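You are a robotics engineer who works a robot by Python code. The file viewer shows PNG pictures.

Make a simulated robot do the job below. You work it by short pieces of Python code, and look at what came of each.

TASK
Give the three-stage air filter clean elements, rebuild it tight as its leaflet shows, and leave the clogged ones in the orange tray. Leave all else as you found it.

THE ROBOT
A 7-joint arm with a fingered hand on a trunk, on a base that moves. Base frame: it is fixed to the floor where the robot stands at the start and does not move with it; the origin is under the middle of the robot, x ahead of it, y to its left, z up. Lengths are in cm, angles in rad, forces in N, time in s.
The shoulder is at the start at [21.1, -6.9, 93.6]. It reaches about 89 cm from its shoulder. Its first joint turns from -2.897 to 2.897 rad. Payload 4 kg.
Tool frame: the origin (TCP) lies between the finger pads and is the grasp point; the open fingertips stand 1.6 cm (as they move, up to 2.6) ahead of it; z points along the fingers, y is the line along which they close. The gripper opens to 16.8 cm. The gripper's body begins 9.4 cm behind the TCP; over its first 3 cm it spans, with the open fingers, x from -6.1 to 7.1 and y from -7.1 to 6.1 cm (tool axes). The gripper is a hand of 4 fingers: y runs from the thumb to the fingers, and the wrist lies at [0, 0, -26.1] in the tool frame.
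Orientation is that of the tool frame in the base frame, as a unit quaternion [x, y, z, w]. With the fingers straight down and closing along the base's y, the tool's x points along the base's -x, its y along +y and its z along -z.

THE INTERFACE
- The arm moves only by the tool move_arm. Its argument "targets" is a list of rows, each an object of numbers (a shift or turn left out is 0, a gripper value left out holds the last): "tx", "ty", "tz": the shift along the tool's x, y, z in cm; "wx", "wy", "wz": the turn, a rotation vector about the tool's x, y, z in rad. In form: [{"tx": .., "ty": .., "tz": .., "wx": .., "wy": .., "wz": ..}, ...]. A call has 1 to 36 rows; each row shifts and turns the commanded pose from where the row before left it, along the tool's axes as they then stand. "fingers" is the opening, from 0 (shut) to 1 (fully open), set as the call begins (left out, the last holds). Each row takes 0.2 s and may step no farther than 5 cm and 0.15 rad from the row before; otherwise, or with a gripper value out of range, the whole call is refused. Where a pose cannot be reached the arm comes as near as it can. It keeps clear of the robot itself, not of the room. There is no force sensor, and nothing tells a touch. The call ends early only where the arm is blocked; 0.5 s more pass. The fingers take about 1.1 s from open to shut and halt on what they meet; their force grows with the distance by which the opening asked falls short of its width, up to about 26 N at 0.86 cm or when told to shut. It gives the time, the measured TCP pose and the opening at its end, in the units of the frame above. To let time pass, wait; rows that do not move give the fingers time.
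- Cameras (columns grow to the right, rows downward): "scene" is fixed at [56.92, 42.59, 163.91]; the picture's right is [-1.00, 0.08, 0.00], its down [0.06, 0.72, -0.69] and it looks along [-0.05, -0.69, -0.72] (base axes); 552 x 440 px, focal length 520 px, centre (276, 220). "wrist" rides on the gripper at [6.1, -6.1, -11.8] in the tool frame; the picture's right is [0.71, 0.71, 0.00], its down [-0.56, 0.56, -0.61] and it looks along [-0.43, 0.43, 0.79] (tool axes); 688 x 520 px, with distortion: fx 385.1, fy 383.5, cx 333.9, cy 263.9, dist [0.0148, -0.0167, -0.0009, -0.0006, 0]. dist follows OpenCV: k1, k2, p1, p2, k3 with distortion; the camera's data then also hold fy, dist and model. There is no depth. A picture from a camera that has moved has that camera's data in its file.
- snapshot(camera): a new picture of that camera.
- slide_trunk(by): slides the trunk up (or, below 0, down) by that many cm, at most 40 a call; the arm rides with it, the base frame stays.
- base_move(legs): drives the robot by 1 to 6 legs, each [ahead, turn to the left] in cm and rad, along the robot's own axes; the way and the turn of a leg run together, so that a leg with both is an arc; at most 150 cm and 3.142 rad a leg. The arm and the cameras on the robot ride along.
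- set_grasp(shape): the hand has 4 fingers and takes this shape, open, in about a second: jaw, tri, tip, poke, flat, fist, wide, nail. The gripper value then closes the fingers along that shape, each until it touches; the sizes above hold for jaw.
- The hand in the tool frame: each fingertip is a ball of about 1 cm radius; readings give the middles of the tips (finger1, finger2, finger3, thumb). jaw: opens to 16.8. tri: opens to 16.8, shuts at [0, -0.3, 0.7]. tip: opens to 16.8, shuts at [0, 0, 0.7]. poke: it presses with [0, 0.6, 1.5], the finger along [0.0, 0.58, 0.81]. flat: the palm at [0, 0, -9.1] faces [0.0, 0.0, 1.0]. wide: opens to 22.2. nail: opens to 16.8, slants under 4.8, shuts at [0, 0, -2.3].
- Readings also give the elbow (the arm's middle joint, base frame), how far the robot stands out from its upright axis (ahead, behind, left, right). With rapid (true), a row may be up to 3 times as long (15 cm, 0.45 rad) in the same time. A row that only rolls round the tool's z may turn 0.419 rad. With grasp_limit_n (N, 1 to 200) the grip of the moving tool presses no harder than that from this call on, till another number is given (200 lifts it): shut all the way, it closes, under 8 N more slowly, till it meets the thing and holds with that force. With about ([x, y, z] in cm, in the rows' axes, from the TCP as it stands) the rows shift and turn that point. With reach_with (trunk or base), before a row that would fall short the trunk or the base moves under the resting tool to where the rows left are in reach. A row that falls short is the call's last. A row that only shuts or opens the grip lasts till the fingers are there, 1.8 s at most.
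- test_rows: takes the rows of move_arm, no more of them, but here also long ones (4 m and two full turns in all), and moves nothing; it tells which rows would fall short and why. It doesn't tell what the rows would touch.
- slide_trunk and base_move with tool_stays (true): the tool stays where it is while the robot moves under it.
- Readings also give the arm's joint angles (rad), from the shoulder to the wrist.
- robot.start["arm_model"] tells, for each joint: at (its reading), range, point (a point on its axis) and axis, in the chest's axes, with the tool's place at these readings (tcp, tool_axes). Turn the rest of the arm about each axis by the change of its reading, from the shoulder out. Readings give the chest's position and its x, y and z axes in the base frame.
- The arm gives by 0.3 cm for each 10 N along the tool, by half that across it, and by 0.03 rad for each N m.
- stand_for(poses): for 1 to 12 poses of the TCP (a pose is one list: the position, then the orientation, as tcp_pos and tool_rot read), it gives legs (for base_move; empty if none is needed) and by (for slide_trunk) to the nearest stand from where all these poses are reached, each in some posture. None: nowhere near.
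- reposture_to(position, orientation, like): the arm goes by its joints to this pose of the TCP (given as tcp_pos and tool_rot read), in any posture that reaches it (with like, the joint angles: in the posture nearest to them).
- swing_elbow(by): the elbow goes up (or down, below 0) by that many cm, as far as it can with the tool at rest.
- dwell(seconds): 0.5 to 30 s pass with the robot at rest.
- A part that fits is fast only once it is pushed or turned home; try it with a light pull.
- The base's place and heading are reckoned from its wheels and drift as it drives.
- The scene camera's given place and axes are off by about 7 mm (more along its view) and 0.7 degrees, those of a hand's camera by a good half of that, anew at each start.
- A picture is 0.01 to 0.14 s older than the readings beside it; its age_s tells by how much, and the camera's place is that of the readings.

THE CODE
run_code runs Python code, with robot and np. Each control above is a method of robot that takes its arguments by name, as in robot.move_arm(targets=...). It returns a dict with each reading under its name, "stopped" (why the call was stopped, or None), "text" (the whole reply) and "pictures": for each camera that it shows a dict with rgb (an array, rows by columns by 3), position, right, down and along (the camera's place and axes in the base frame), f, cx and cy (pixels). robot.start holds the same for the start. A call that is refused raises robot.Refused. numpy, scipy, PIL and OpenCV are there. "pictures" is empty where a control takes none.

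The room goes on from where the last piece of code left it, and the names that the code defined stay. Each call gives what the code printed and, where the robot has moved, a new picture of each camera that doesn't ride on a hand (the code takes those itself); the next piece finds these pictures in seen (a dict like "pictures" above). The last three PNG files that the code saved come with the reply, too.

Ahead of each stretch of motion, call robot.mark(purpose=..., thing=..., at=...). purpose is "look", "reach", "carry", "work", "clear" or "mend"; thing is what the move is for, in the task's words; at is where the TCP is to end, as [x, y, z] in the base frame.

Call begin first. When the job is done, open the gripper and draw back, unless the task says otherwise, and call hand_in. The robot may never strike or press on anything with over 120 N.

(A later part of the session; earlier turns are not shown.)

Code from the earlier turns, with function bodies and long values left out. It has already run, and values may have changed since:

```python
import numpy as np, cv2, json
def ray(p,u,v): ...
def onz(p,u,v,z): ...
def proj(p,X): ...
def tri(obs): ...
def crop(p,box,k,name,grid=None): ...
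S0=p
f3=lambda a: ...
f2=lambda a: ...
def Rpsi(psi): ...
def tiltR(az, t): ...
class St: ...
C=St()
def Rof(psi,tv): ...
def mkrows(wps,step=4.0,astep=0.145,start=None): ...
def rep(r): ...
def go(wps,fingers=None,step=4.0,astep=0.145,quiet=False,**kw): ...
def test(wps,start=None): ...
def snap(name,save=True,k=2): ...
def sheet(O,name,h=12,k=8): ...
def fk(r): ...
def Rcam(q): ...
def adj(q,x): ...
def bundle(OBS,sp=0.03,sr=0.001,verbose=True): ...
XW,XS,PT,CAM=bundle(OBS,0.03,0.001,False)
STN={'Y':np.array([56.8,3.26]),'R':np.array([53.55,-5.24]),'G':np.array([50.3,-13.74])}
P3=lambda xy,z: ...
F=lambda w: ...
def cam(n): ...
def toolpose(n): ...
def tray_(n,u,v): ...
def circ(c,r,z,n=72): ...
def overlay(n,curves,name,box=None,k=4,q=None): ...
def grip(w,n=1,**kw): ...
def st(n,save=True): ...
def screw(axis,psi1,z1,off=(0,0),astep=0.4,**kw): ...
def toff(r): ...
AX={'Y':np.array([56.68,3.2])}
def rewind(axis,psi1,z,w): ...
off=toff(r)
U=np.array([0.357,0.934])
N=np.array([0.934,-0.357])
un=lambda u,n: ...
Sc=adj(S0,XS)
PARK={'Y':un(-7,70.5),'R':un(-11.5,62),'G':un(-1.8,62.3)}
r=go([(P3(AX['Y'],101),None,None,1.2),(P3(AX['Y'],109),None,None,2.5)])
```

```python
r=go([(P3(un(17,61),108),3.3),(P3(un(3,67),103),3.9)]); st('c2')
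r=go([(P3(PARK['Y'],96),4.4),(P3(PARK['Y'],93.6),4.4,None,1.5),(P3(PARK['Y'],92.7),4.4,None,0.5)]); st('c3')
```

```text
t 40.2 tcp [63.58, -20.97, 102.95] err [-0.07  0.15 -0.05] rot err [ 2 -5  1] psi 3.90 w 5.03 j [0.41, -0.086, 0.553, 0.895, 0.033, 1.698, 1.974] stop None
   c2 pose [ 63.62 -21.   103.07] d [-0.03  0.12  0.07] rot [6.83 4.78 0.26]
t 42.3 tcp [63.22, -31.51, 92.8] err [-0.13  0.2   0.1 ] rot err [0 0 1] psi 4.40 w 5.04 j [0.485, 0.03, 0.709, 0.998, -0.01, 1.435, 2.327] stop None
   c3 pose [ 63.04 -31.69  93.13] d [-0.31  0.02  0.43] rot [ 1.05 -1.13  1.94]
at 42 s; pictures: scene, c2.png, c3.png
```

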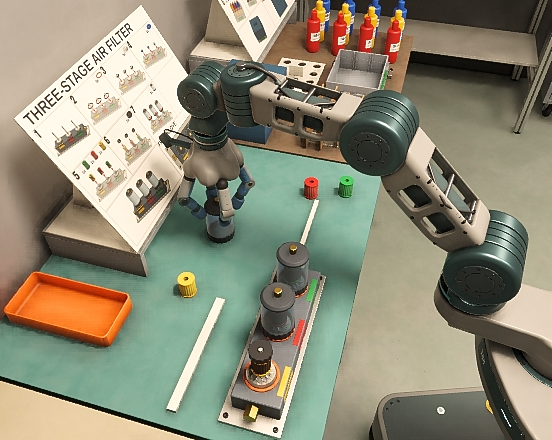

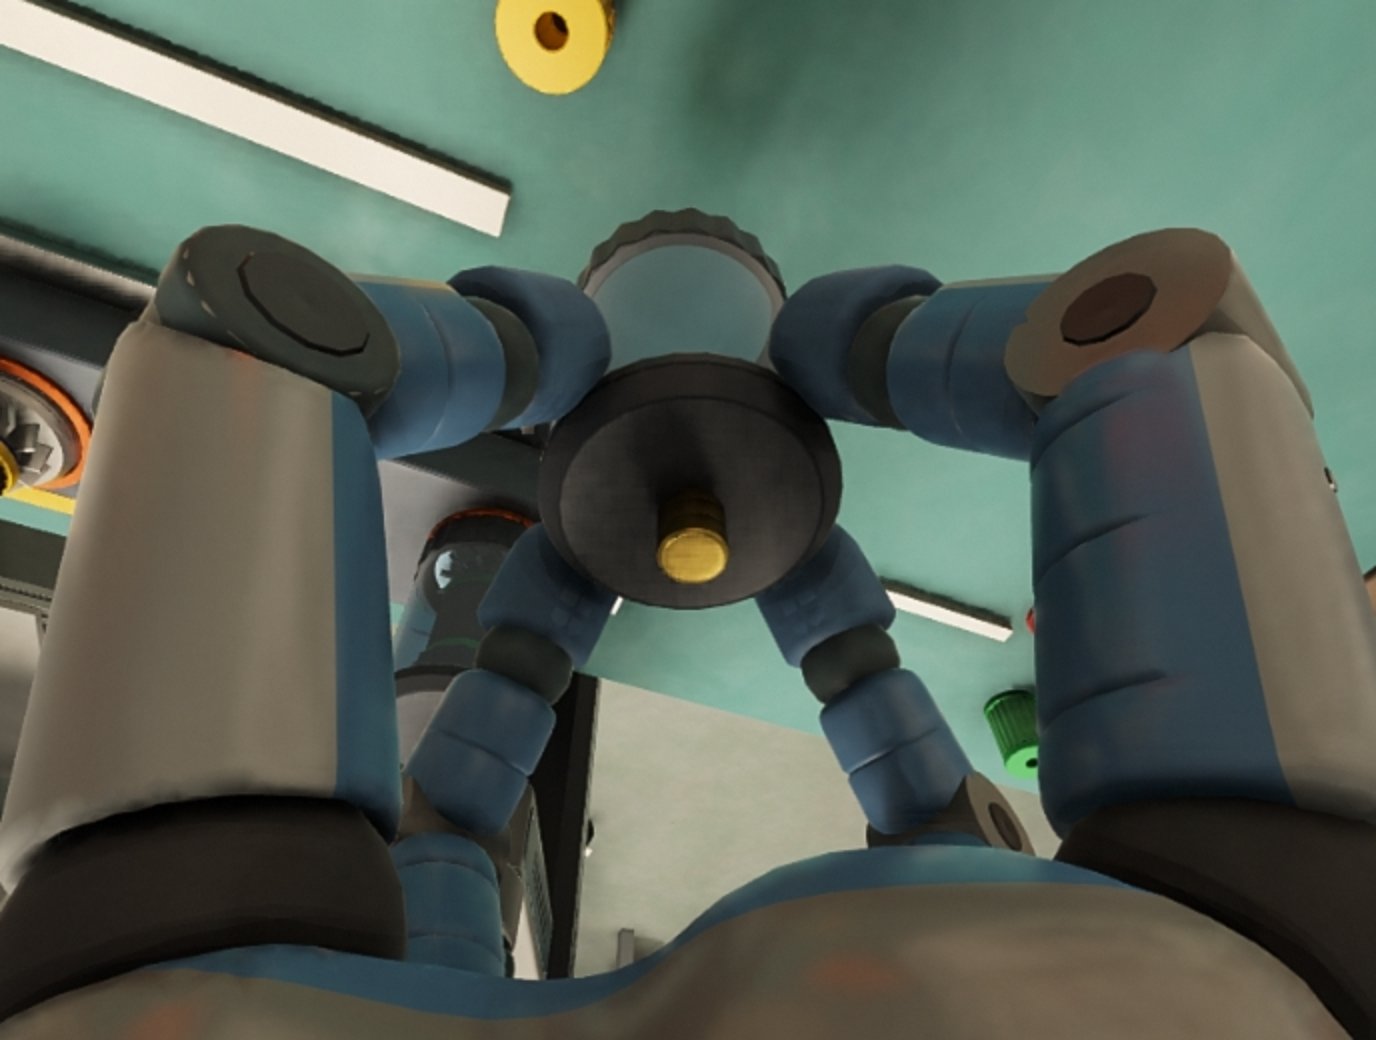

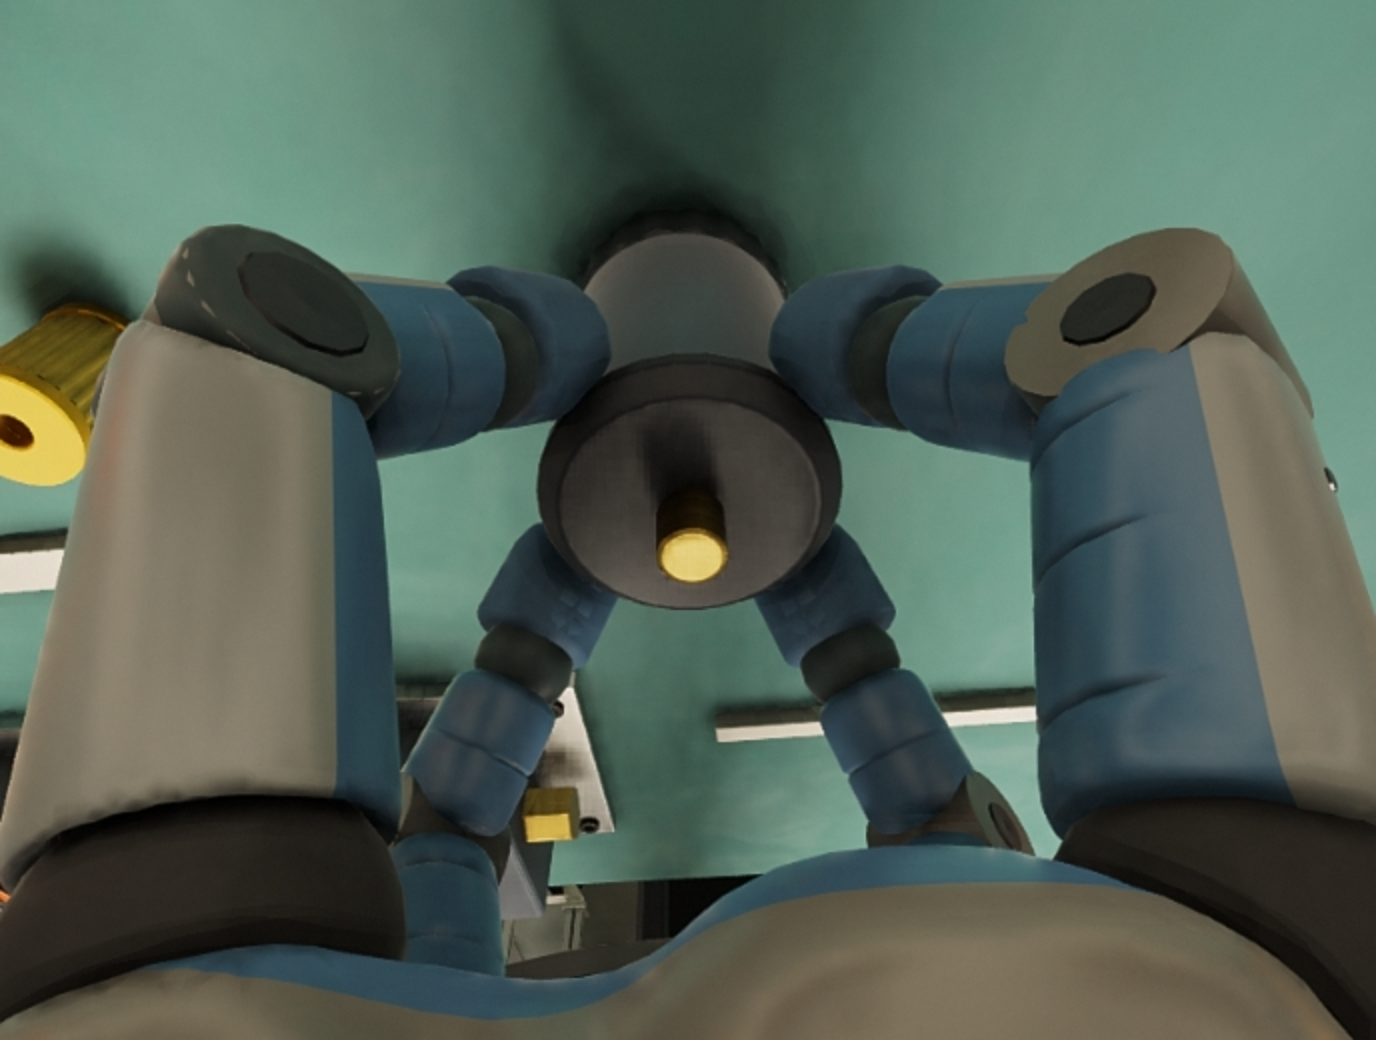

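```python
DXY=AX['Y']-STN['Y']; AX['R']=STN['R']+DXY; AX['G']=STN['G']+DXY; print(AX)
def release(w,wps,**kw):
    rows,end=mkrows(wps); r=robot.move_arm(targets=[dict(tx=0.0)]*kw.pop('n',2)+rows,fingers=float(F(w)),**kw); C.p,C.psi,C.tv=end; C.last=r; rep(r)
    if r['stopped']: raise RuntimeError(r['text'])
    return r
robot.mark(purpose='clear',thing='bowl of the coarse (yellow) stage',at=list(P3(PARK['Y'],99)))
release(6.6,[(P3(PARK['Y'],98.5),4.4),(P3(un(2,63),104),4.42)]); st('d0')
robot.mark(purpose='reach',thing='bowl of the fine (red) stage',at=list(P3(AX['R'],98.1)))
r=go([(P3(AX['R'],103.5),4.45)]); st('d1'); print(r['text'])
for a,b in ((4.6,-1.8),(4.75,-1.95),(4.9,-2.1)):
    print(a,b,test([(P3(AX['R'],98.1),4.45),(P3(AX['R'],98.1),a),(P3(AX['R'],98.3),1.5),(P3(AX['R'],98.5),b)]))
```

```text
{'Y': array([56.74,  3.17]), 'R': array([53.49, -5.33]), 'G': array([ 50.24, -13.83])}
t 45.0 tcp [59.37, -20.62, 103.9] err [-0.19  0.   -0.1 ] rot err [ 0  3 -3] psi 4.42 w 6.71 j [0.349, 0.037, 0.337, 1.194, -0.066, 1.609, 2.527] stop None
   d0 pose [ 59.43 -20.56 104.08] d [-0.13  0.06  0.08] rot [-2.16  0.45  3.18]
t 46.4 tcp [53.35, -5.22, 103.6] err [-0.14  0.11  0.1 ] rot err [-1  6 -1] psi 4.45 w 6.71 j [0.106, -0.014, -0.056, 1.696, 0.063, 1.501, 2.726] stop None
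   d1 pose [ 53.4   -5.22 103.74] d [-0.09  0.11  0.24] rot [-4.27 -1.8  -0.09]
clock: 46.4
tcp_pos: [53.35, -5.22, 103.6]
tool_rot: [0.794, -0.608, 0.002, 0.002]
grip_width: 6.71
shape: jaw
fingertips: [[4.32, 0.02, 0.69], [-0.04, 4.23, 0.59], [-4.22, 0.07, 0.73], [0.01, -4.26, 0.54]]
joint angles: [0.106, -0.014, -0.056, 1.696, 0.063, 1.501, 2.726]
elbow: [24.69, -1.73, 128.01]
joints allow a turn about the tool's z of: [0.349, -6.283]
trunk travel left (down, up): [-50.0, 9.0]
robot x, y, heading: [-0.39, -0.29, -0.0]
stands out: [63.3, 25.5, 26.7, 26.7]
chest position: [0.03, 0.05, 101.6]
chest axes: [[1.0, 0.0001, -0.0001], [-0.0001, 1.0, 0.0003], [0.0001, -0.0003, 1.0]]
4.6 -1.8 every row is in reach
fingertips at the last pose, as now bent (base frame): [[54.3, -9.4, 97.8], [49.3, -6.1, 97.9], [52.4, -1.1, 97.8], [57.5, -4.2, 97.9]]
4.75 -1.95 every row is in reach
fingertips at the last pose, as now bent (base frame): [[54.9, -9.2, 97.8], [49.4, -6.7, 97.9], [51.8, -1.3, 97.8], [57.3, -3.6, 97.9]]
4.9 -2.1 every row is in reach
fingertips at the last pose, as now bent (base frame): [[55.5, -8.9, 97.8], [49.7, -7.3, 97.9], [51.2, -1.5, 97.8], [57.1, -3.0, 97.9]]
at 46 s; pictures: scene, d0.png, d1.png
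```

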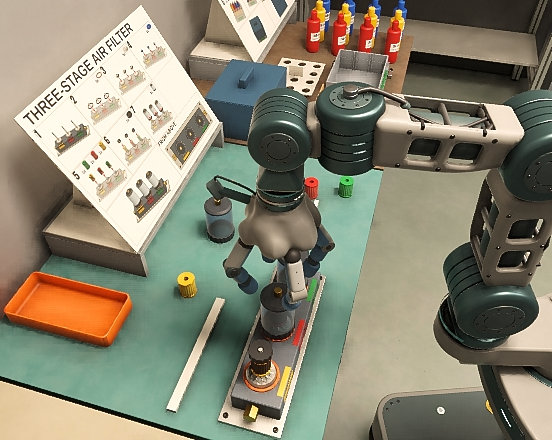

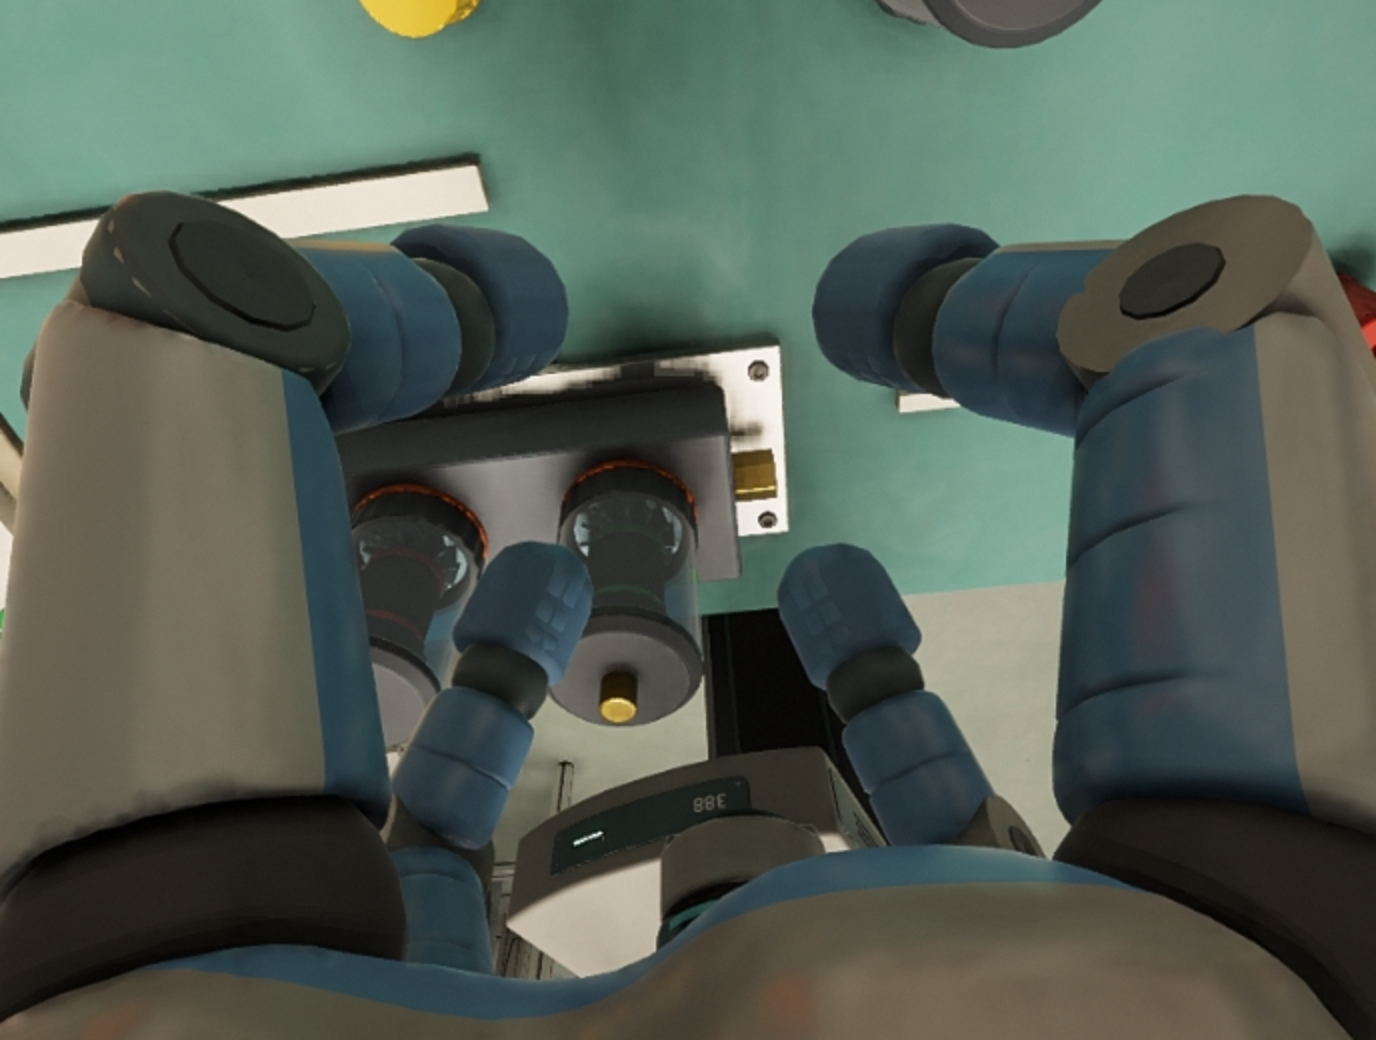

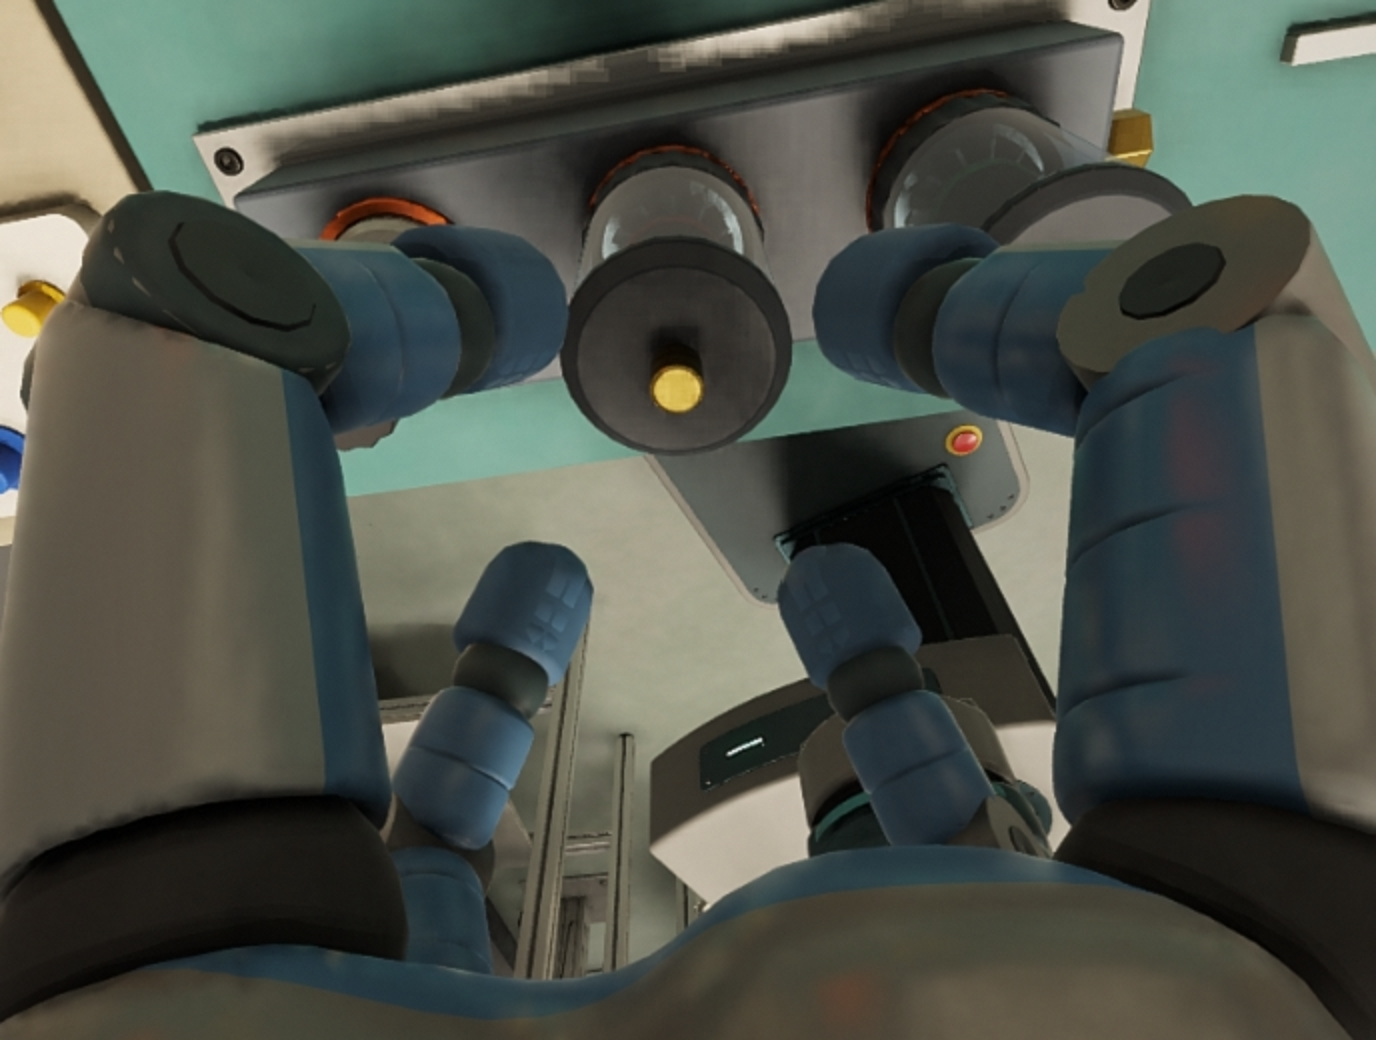

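```python
print(onz(cam('d1'),f2(677),f2(389),100.17),onz(cam('d0'),f2(618),f2(706),100.17))
r=go([(P3(AX['R'],98.2),4.7,None,2)])
robot.mark(purpose='work',thing='bowl of the fine (red) stage',at=list(P3(AX['R'],98.9)))
r=grip(0); off=toff(r); print(off); st('d2',False)
r=screw(AX['R'],4.1,98.25,off,astep=0.15)
r=screw(AX['R'],-1.75,98.55,off,astep=0.3,rapid=True); st('d3')
```

```text
[ 53.65  -5.19 100.17] [ 50.46 -13.58 100.17]
t 47.4 tcp [53.29, -5.12, 97.97] err [-0.2   0.21 -0.23] rot err [ 0  3 -2] psi 4.70 w 6.71 j [0.059, 0.068, -0.045, 1.878, 0.009, 1.307, 2.991] stop None
t 48.5 tcp [53.32, -5.08, 98.02] err [-0.17  0.25 -0.18] rot err [ 0  3 -2] psi 4.70 w 4.98 j [0.059, 0.068, -0.045, 1.876, 0.01, 1.311, 2.991] stop None
  tips [[3.39, 0.05, 0.67], [-0.06, 3.19, 0.75], [-3.36, 0.06, 0.68], [-0.03, -3.52, 0.72]]
[ 0.02 -0.17]
   d2 pose [53.43 -5.15 98.25] d [-0.06  0.18  0.05] rot [-2.88  0.15  2.69]
t 49.7 tcp [53.27, -5.17, 98.01] err [-0.08  0.24 -0.24] rot err [2 4 2] psi 4.10 w 4.99 j [0.138, -0.047, -0.052, 1.883, 0.005, 1.307, 2.438] stop None
t 55.0 tcp [53.23, -5.05, 98.33] err [-0.09  0.29 -0.22] rot err [-4 -5 -1] psi -1.75 w 4.97 j [1.236, -1.475, 0.435, 1.241, -0.04, 1.466, -3.044] stop None
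   d3 pose [53.33 -5.11 98.39] d [ 0.    0.24 -0.16] rot [2.57 4.35 0.03]
at 55 s; pictures: scene, d3.png
```

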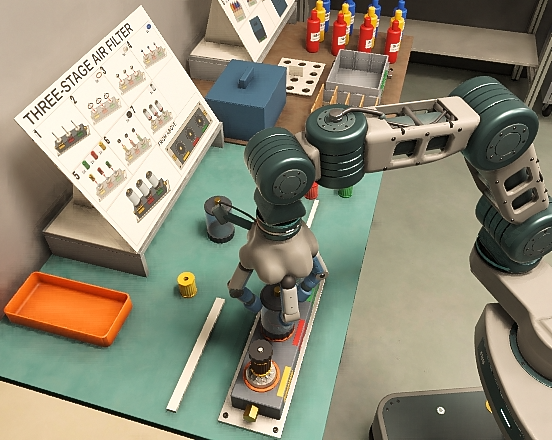

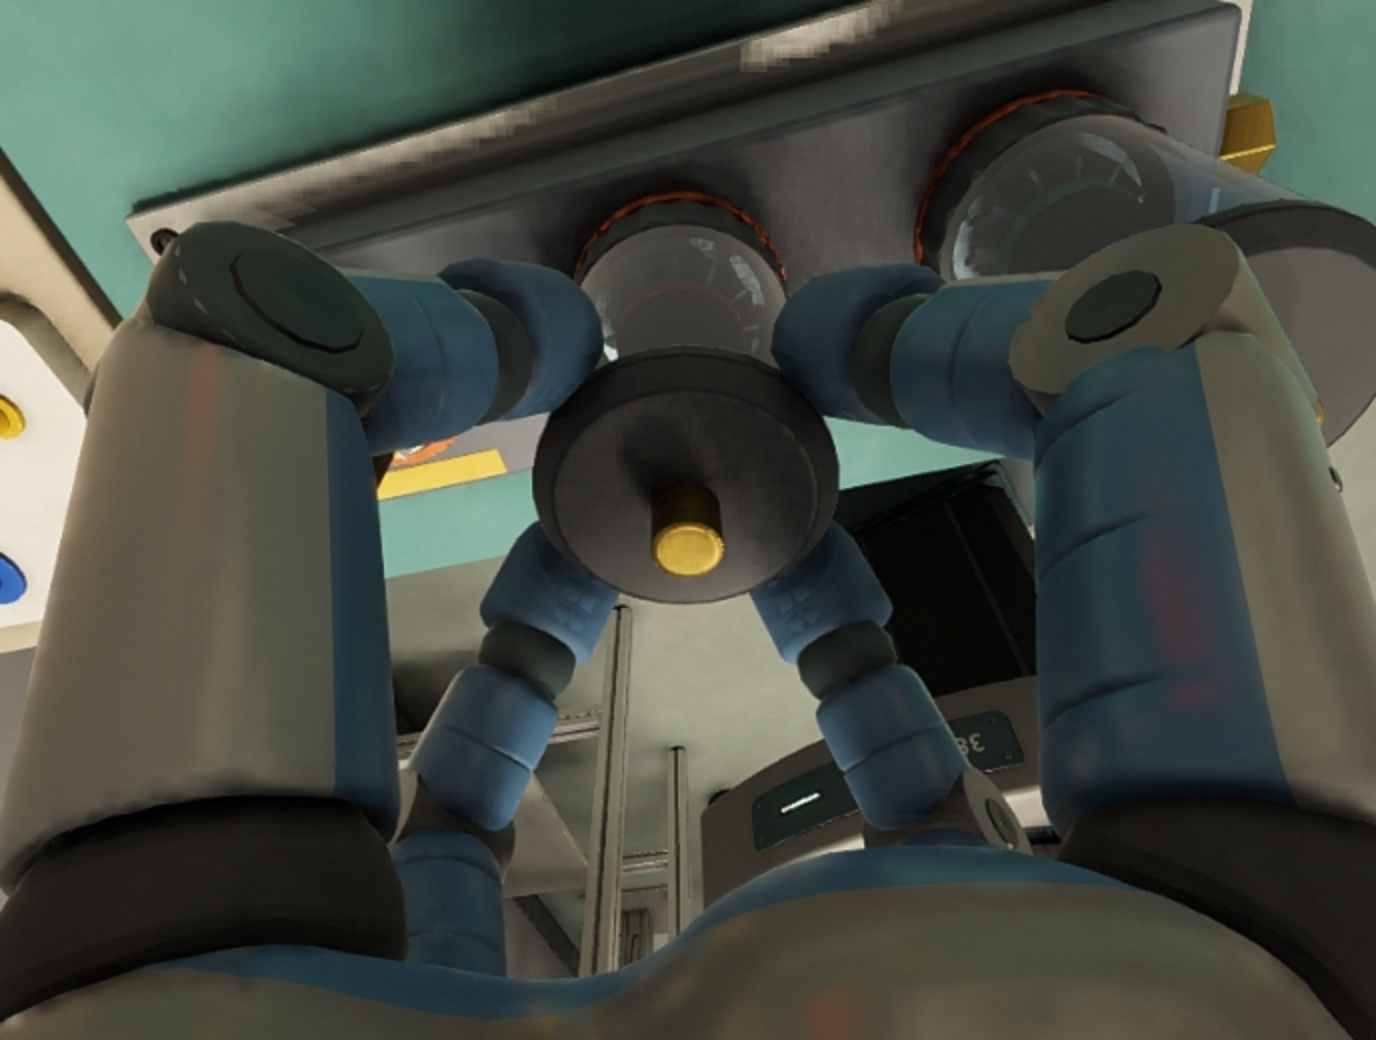

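```python
AX['R']=np.array([53.47,-5.25])
rewind(AX['R'],4.7,98.4,6.3)
r=grip(0); off=toff(r); print(off); st('d4',False)
r=screw(AX['R'],-1.7,98.95,off,astep=0.3,rapid=True); st('d5')
```

```text
t 59.8 tcp [53.26, -5.05, 98.3] err [-0.21  0.2  -0.1 ] rot err [ 3 -6 10] psi 4.70 w 6.32 j [1.309, -1.688, 0.62, 0.942, 0.908, 1.578, 2.609] stop None
t 60.9 tcp [53.39, -4.97, 98.28] err [-0.08  0.28 -0.12] rot err [-4 -1  1] psi 4.70 w 5.33 j [1.293, -1.676, 0.607, 0.965, 0.904, 1.571, 2.609] stop None
  tips [[3.54, 0.02, 0.7], [0.0, 3.18, 0.63], [-3.45, 0.03, 0.61], [0.01, -3.75, 0.59]]
[ 0.04 -0.28]
   d4 pose [53.41 -4.97 98.45] d [-0.06  0.28  0.05] rot [-1.6   1.51 -0.52]
t 65.8 tcp [53.02, -5.08, 98.75] err [-0.16  0.16 -0.2 ] rot err [ 3  0 -5] psi -1.70 w 5.27 j [1.182, -1.264, 0.593, 0.976, -1.213, 1.573, -1.979] stop None
   d5 pose [53.07 -5.05 98.91] d [-0.11  0.19 -0.04] rot [-0.95 -1.81  5.87]
at 66 s; pictures: scene, d5.png
```

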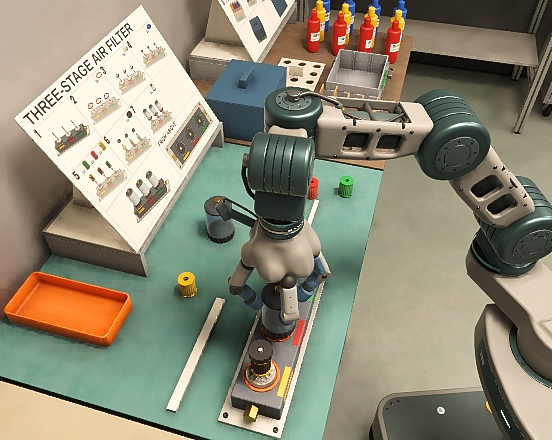

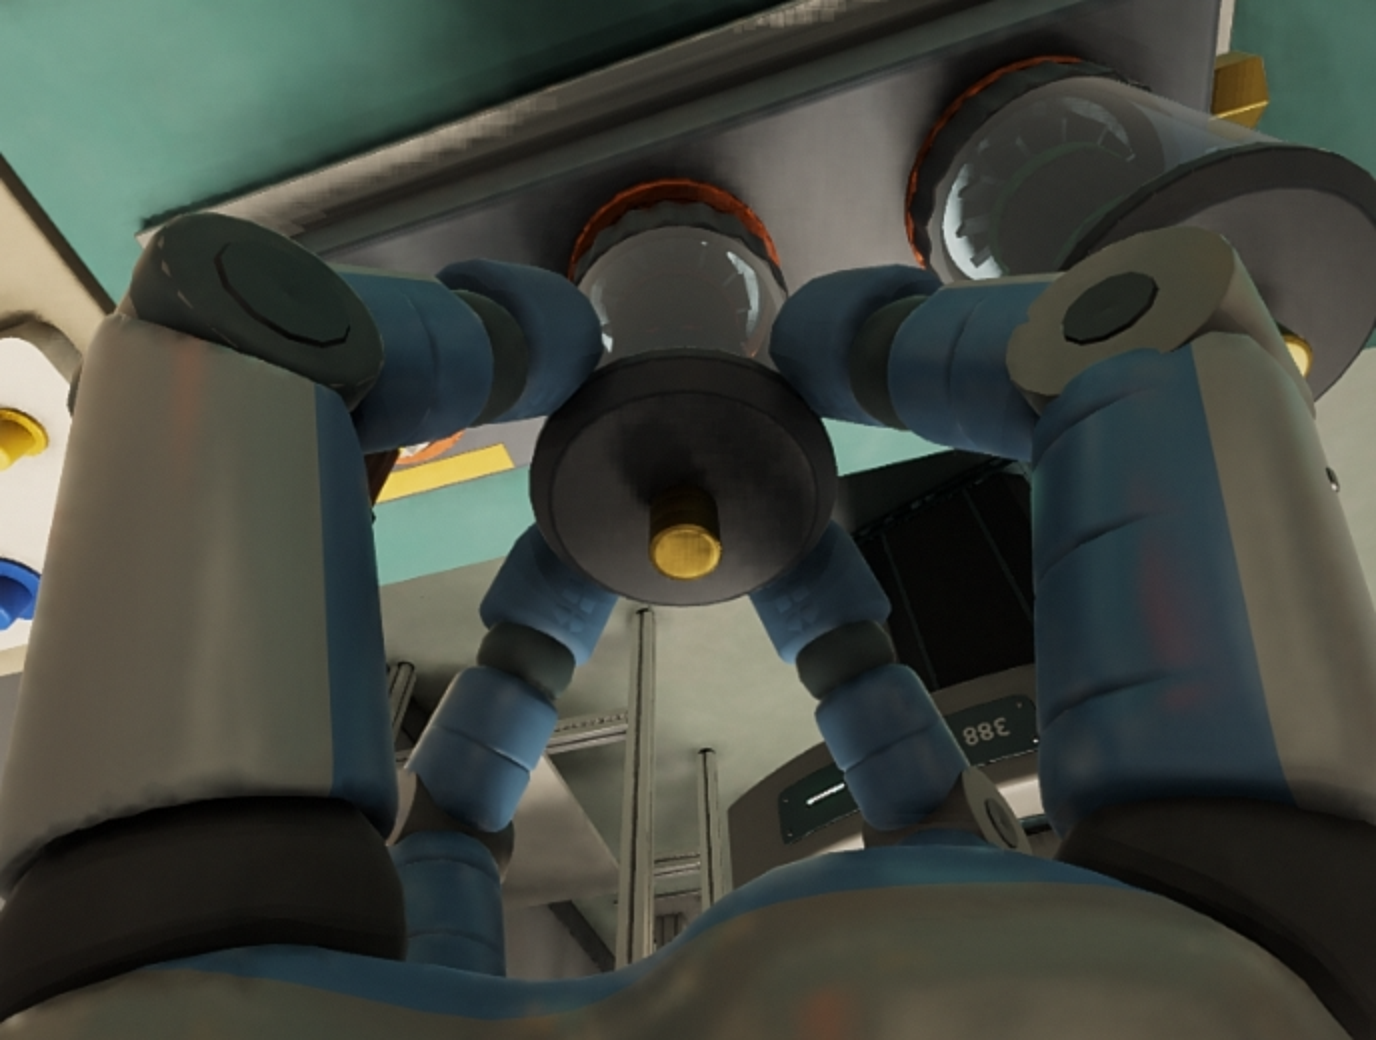

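```python
robot.mark(purpose='carry',thing='bowl of the fine (red) stage',at=list(P3(PARK['R'],92.9)))
xy=C.p[:2]+np.array([0.2,-0.05])
r=go([(P3(xy,99.8),None,None,0.5)]); P=st('d6',False)
assert r['tcp_pos'][2]>99.45
r=go([(P3(xy,108.5),None,None,2.5)]); st('d7')
print(test([(P3(un(10,61),107.5),-1.2),(P3(PARK['R'],103.5),0.0),(P3(PARK['R'],93),0.8)]))
```

```text
t 66.4 tcp [53.23, -5.14, 99.55] err [-0.15  0.15 -0.25] rot err [3 3 0] psi -1.70 w 5.27 j [1.127, -1.201, 0.545, 1.023, -1.192, 1.571, -2.005] stop None
   d6 pose [53.27 -5.07 99.66] d [-0.11  0.22 -0.14] rot [ 1.87 -2.63  0.19]
t 68.9 tcp [53.15, -4.94, 108.46] err [-0.23  0.35 -0.04] rot err [3 3 0] psi -1.70 w 5.27 j [1.171, -1.419, 0.485, 0.799, -0.005, 1.855, -3.018] stop None
   d7 pose [ 53.24  -5.09 108.46] d [-0.14  0.2  -0.04] rot [ 0.08 -0.66  0.63]
every row is in reach
fingertips at the last pose, as now bent (base frame): [[51.3, -30.3, 92.2], [55.8, -30.6, 92.2], [55.8, -35.0, 92.2], [51.1, -35.1, 92.3]]
at 69 s; pictures: scene, d7.png
```

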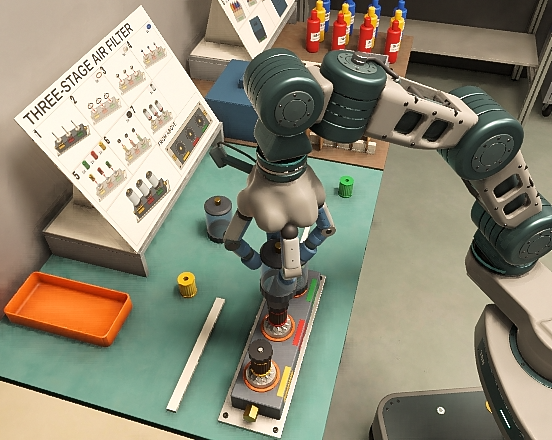

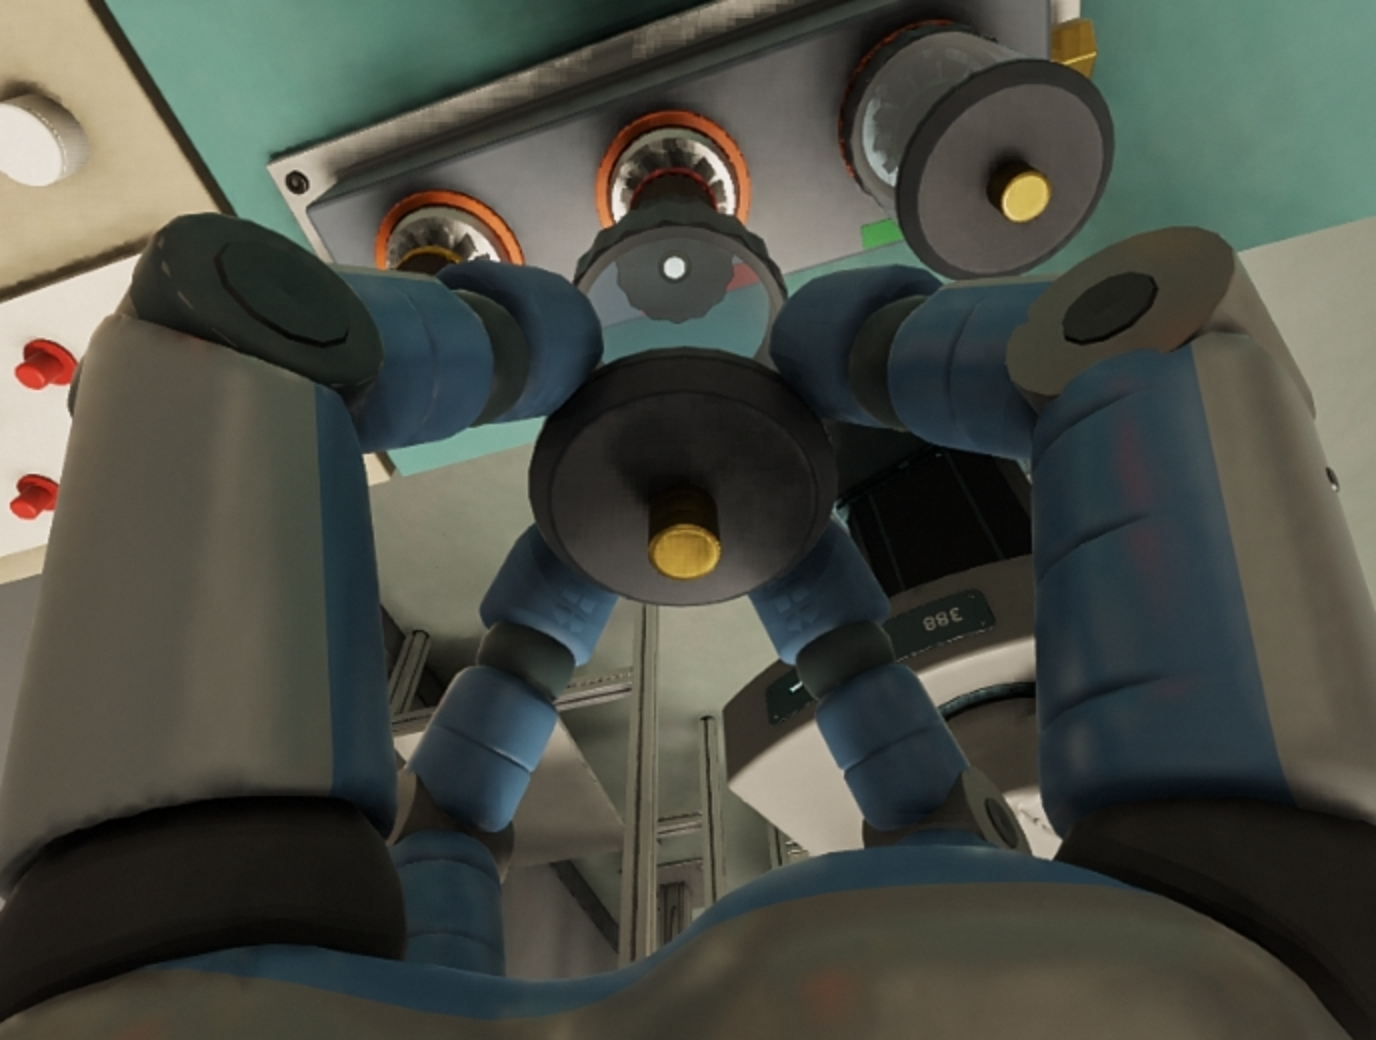

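```python
r=go([(P3(un(10,60.5),107),-0.8),(P3(un(-8,61.5),101.5),0.9),(P3(PARK['R'],96),1.7),(P3(PARK['R'],93.6),1.9,None,1.2),(P3(PARK['R'],92.7),1.9,None,0.5)],astep=0.28,step=3.5,rapid=True); st('d8')
```

```text
t 72.9 tcp [53.52, -32.62, 92.84] err [-0.28  0.26  0.14] rot err [-3  0  6] psi 1.90 w 5.27 j [1.211, -0.822, 0.536, 1.274, -0.005, 1.33, -0.052] stop None
   d8 pose [ 53.73 -32.79  92.91] d [-0.08  0.09  0.21] rot [-0.64 -2.17 -2.97]
at 73 s; pictures: scene, d8.png
```

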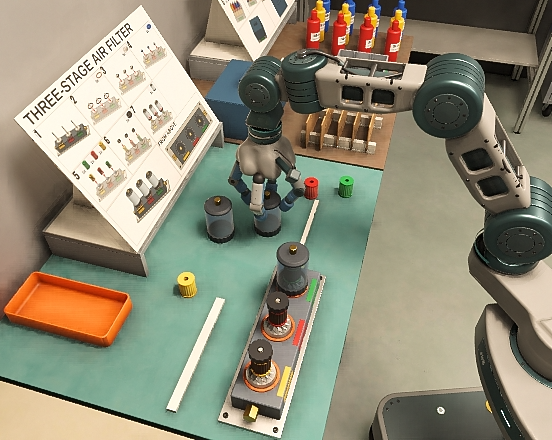

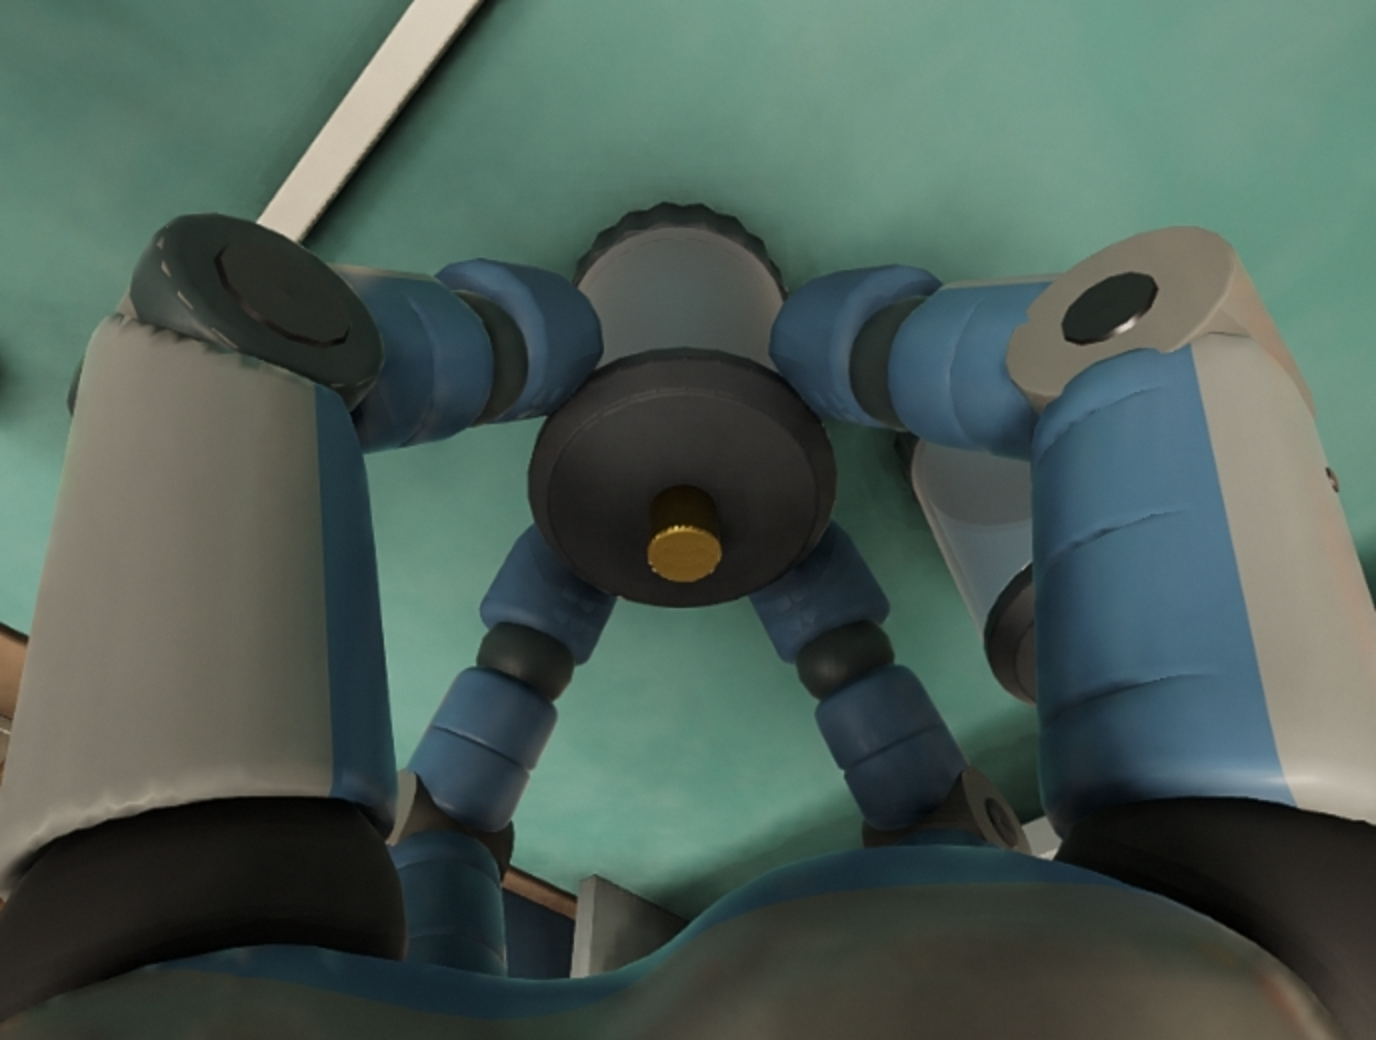

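```python
AX['R']=np.array([53.68,-5.33]); AX['G']=np.array([50.45,-13.84])
print(onz(cam('d7'),f2(1025),f2(195),100.17))
robot.mark(purpose='clear',thing='bowl of the fine (red) stage',at=list(P3(PARK['R'],98.5)))
release(6.5,[(P3(PARK['R'],98.5),1.9)],n=1)
robot.mark(purpose='reach',thing='bowl of the carbon (green) stage',at=list(P3(AX['G'],98.2)))
r=go([(P3(un(-3,57),104),3.3),(P3(AX['G'],103.5),4.6)],astep=0.3,rapid=True); st('e1')
print(onz(cam('e1'),344,195,100.17))
print(test([(P3(AX['G'],98.2),4.75),(P3(AX['G'],98.3),1.5),(P3(AX['G'],98.5),-1.65)]))
```

```text
[ 50.46 -13.61 100.17]
t 74.6 tcp [53.66, -32.7, 98.28] err [-0.14  0.17 -0.22] rot err [ 0  0 -1] psi 1.90 w 6.53 j [1.145, -0.733, 0.492, 1.15, -0.028, 1.499, -0.054] stop None
t 77.1 tcp [50.09, -13.57, 103.2] err [-0.36  0.27 -0.3 ] rot err [0 0 8] psi 4.60 w 6.53 j [1.031, -1.237, 0.274, 1.299, 1.108, 1.571, 2.133] stop None
   e1 pose [ 50.25 -13.69 103.41] d [-0.2   0.15 -0.09] rot [ 0.3   1.07 -5.26]
[ 50.42 -13.96 100.17]
every row is in reach
fingertips at the last pose, as now bent (base frame): [[50.6, -17.9, 97.5], [46.1, -14.0, 97.5], [50.0, -9.5, 97.5], [54.5, -13.3, 97.6]]
at 77 s; pictures: scene, e1.png
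```

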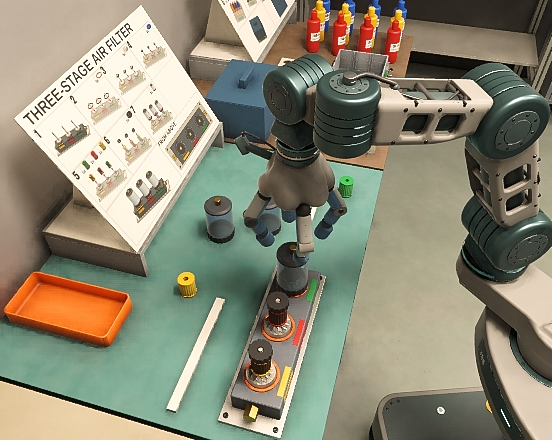

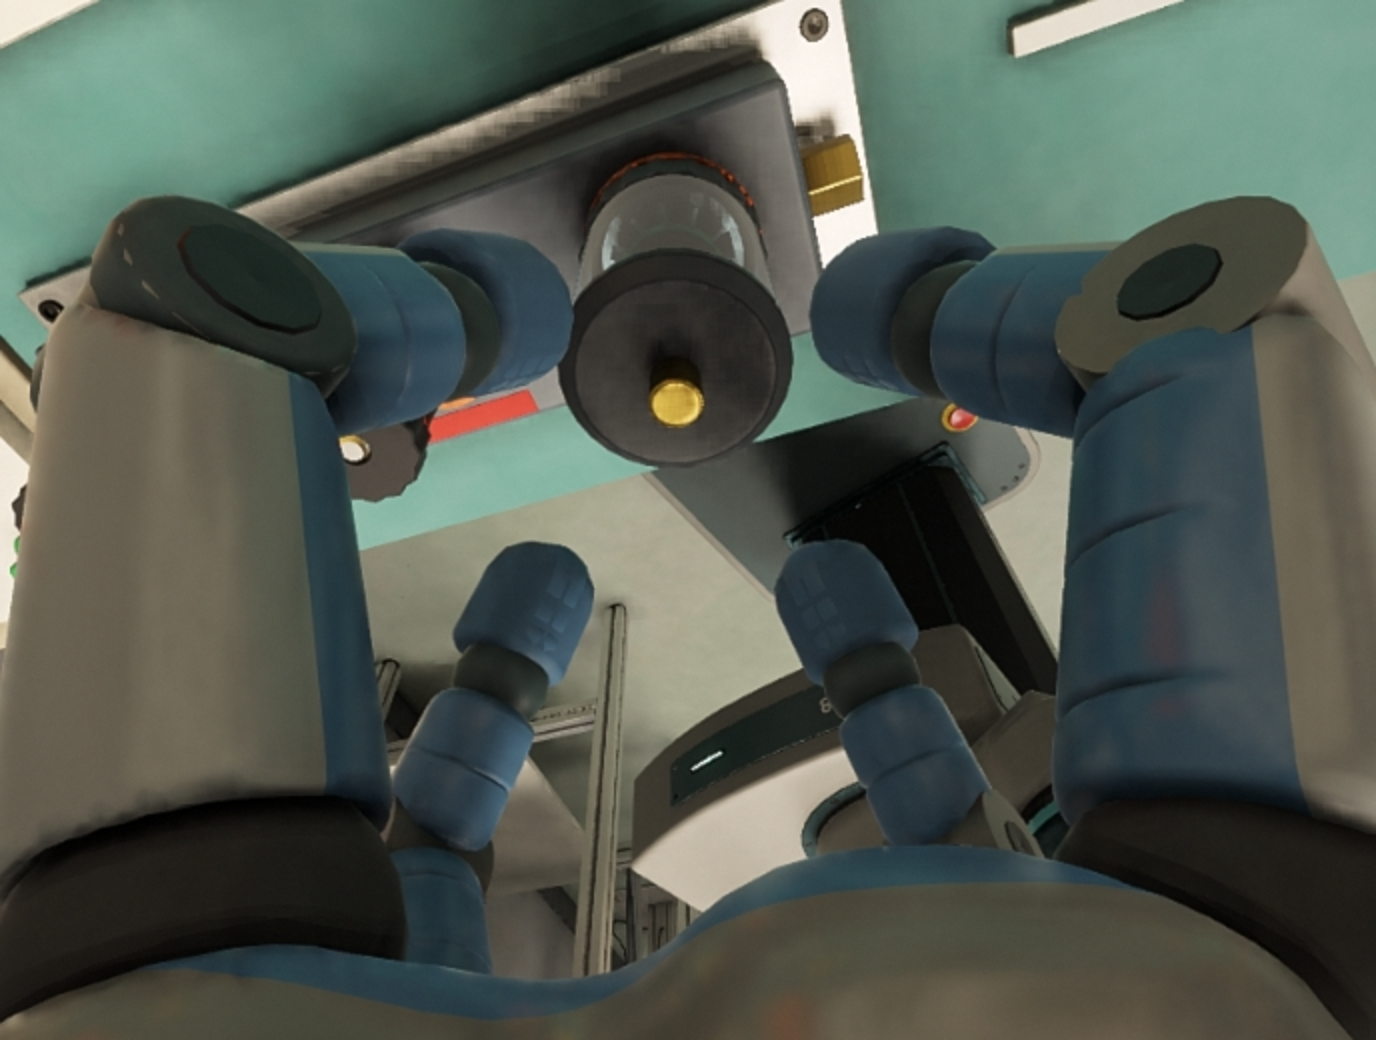

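```python
k=onz(cam('e1'),f2(677),f2(402),100.17); P,R=toolpose('e1'); print(k,k-P)
AX['G']=np.array([50.58,-13.85])
r=go([(P3(AX['G'],98.2),4.8,None,2)])
robot.mark(purpose='work',thing='bowl of the carbon (green) stage',at=list(P3(AX['G'],98.9)))
r=grip(0); off=toff(r); print(off); st('e2',False)
axis=AX['G']+(Rpsi(C.psi)@np.array([*off,0]))[:2]*0.8; print(axis); off=off*0.8
r=screw(axis,4.2,98.25,off,astep=0.15)
r=screw(axis,-1.55,98.55,off,astep=0.3,rapid=True); st('e3')
```

```text
[ 50.38 -13.59 100.17] [ 0.13  0.09 -3.24]
t 78.8 tcp [50.4, -13.72, 98.04] err [-0.18  0.13 -0.16] rot err [-3 -8  2] psi 4.80 w 6.53 j [1.487, -1.709, 0.639, 0.932, 1.168, 1.576, 2.283] stop None
t 80.2 tcp [50.38, -13.74, 97.81] err [-0.2   0.11 -0.39] rot err [-5 -7  2] psi 4.80 w 5.07 j [1.487, -1.709, 0.641, 0.932, 1.169, 1.578, 2.285] stop None
  tips [[3.15, -0.02, 0.55], [0.07, 3.31, 0.73], [-3.43, 0.05, 0.64], [-0.06, -3.21, 0.53]]
[-0.14  0.05]
   e2 pose [ 50.35 -13.79  98.11] d [-0.23  0.06 -0.09] rot [ 5.59  5.8  -1.76]
[ 50.55 -13.73]
t 81.4 tcp [50.35, -13.72, 97.94] err [-0.29  0.09 -0.31] rot err [-3  2 -2] psi 4.20 w 5.06 j [1.571, -1.772, 0.639, 0.935, 0.925, 1.569, 1.902] stop None
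t 85.8 tcp [50.53, -13.65, 98.08] err [-0.06  0.2  -0.47] rot err [-3 -3 -8] psi -1.55 w 5.06 j [1.669, -1.648, 0.634, 0.944, -0.531, 1.567, -2.62] stop None
   e3 pose [ 50.47 -13.69  98.32] d [-0.11  0.16 -0.23] rot [2.16 2.86 8.23]
at 86 s; pictures: scene, e3.png
```

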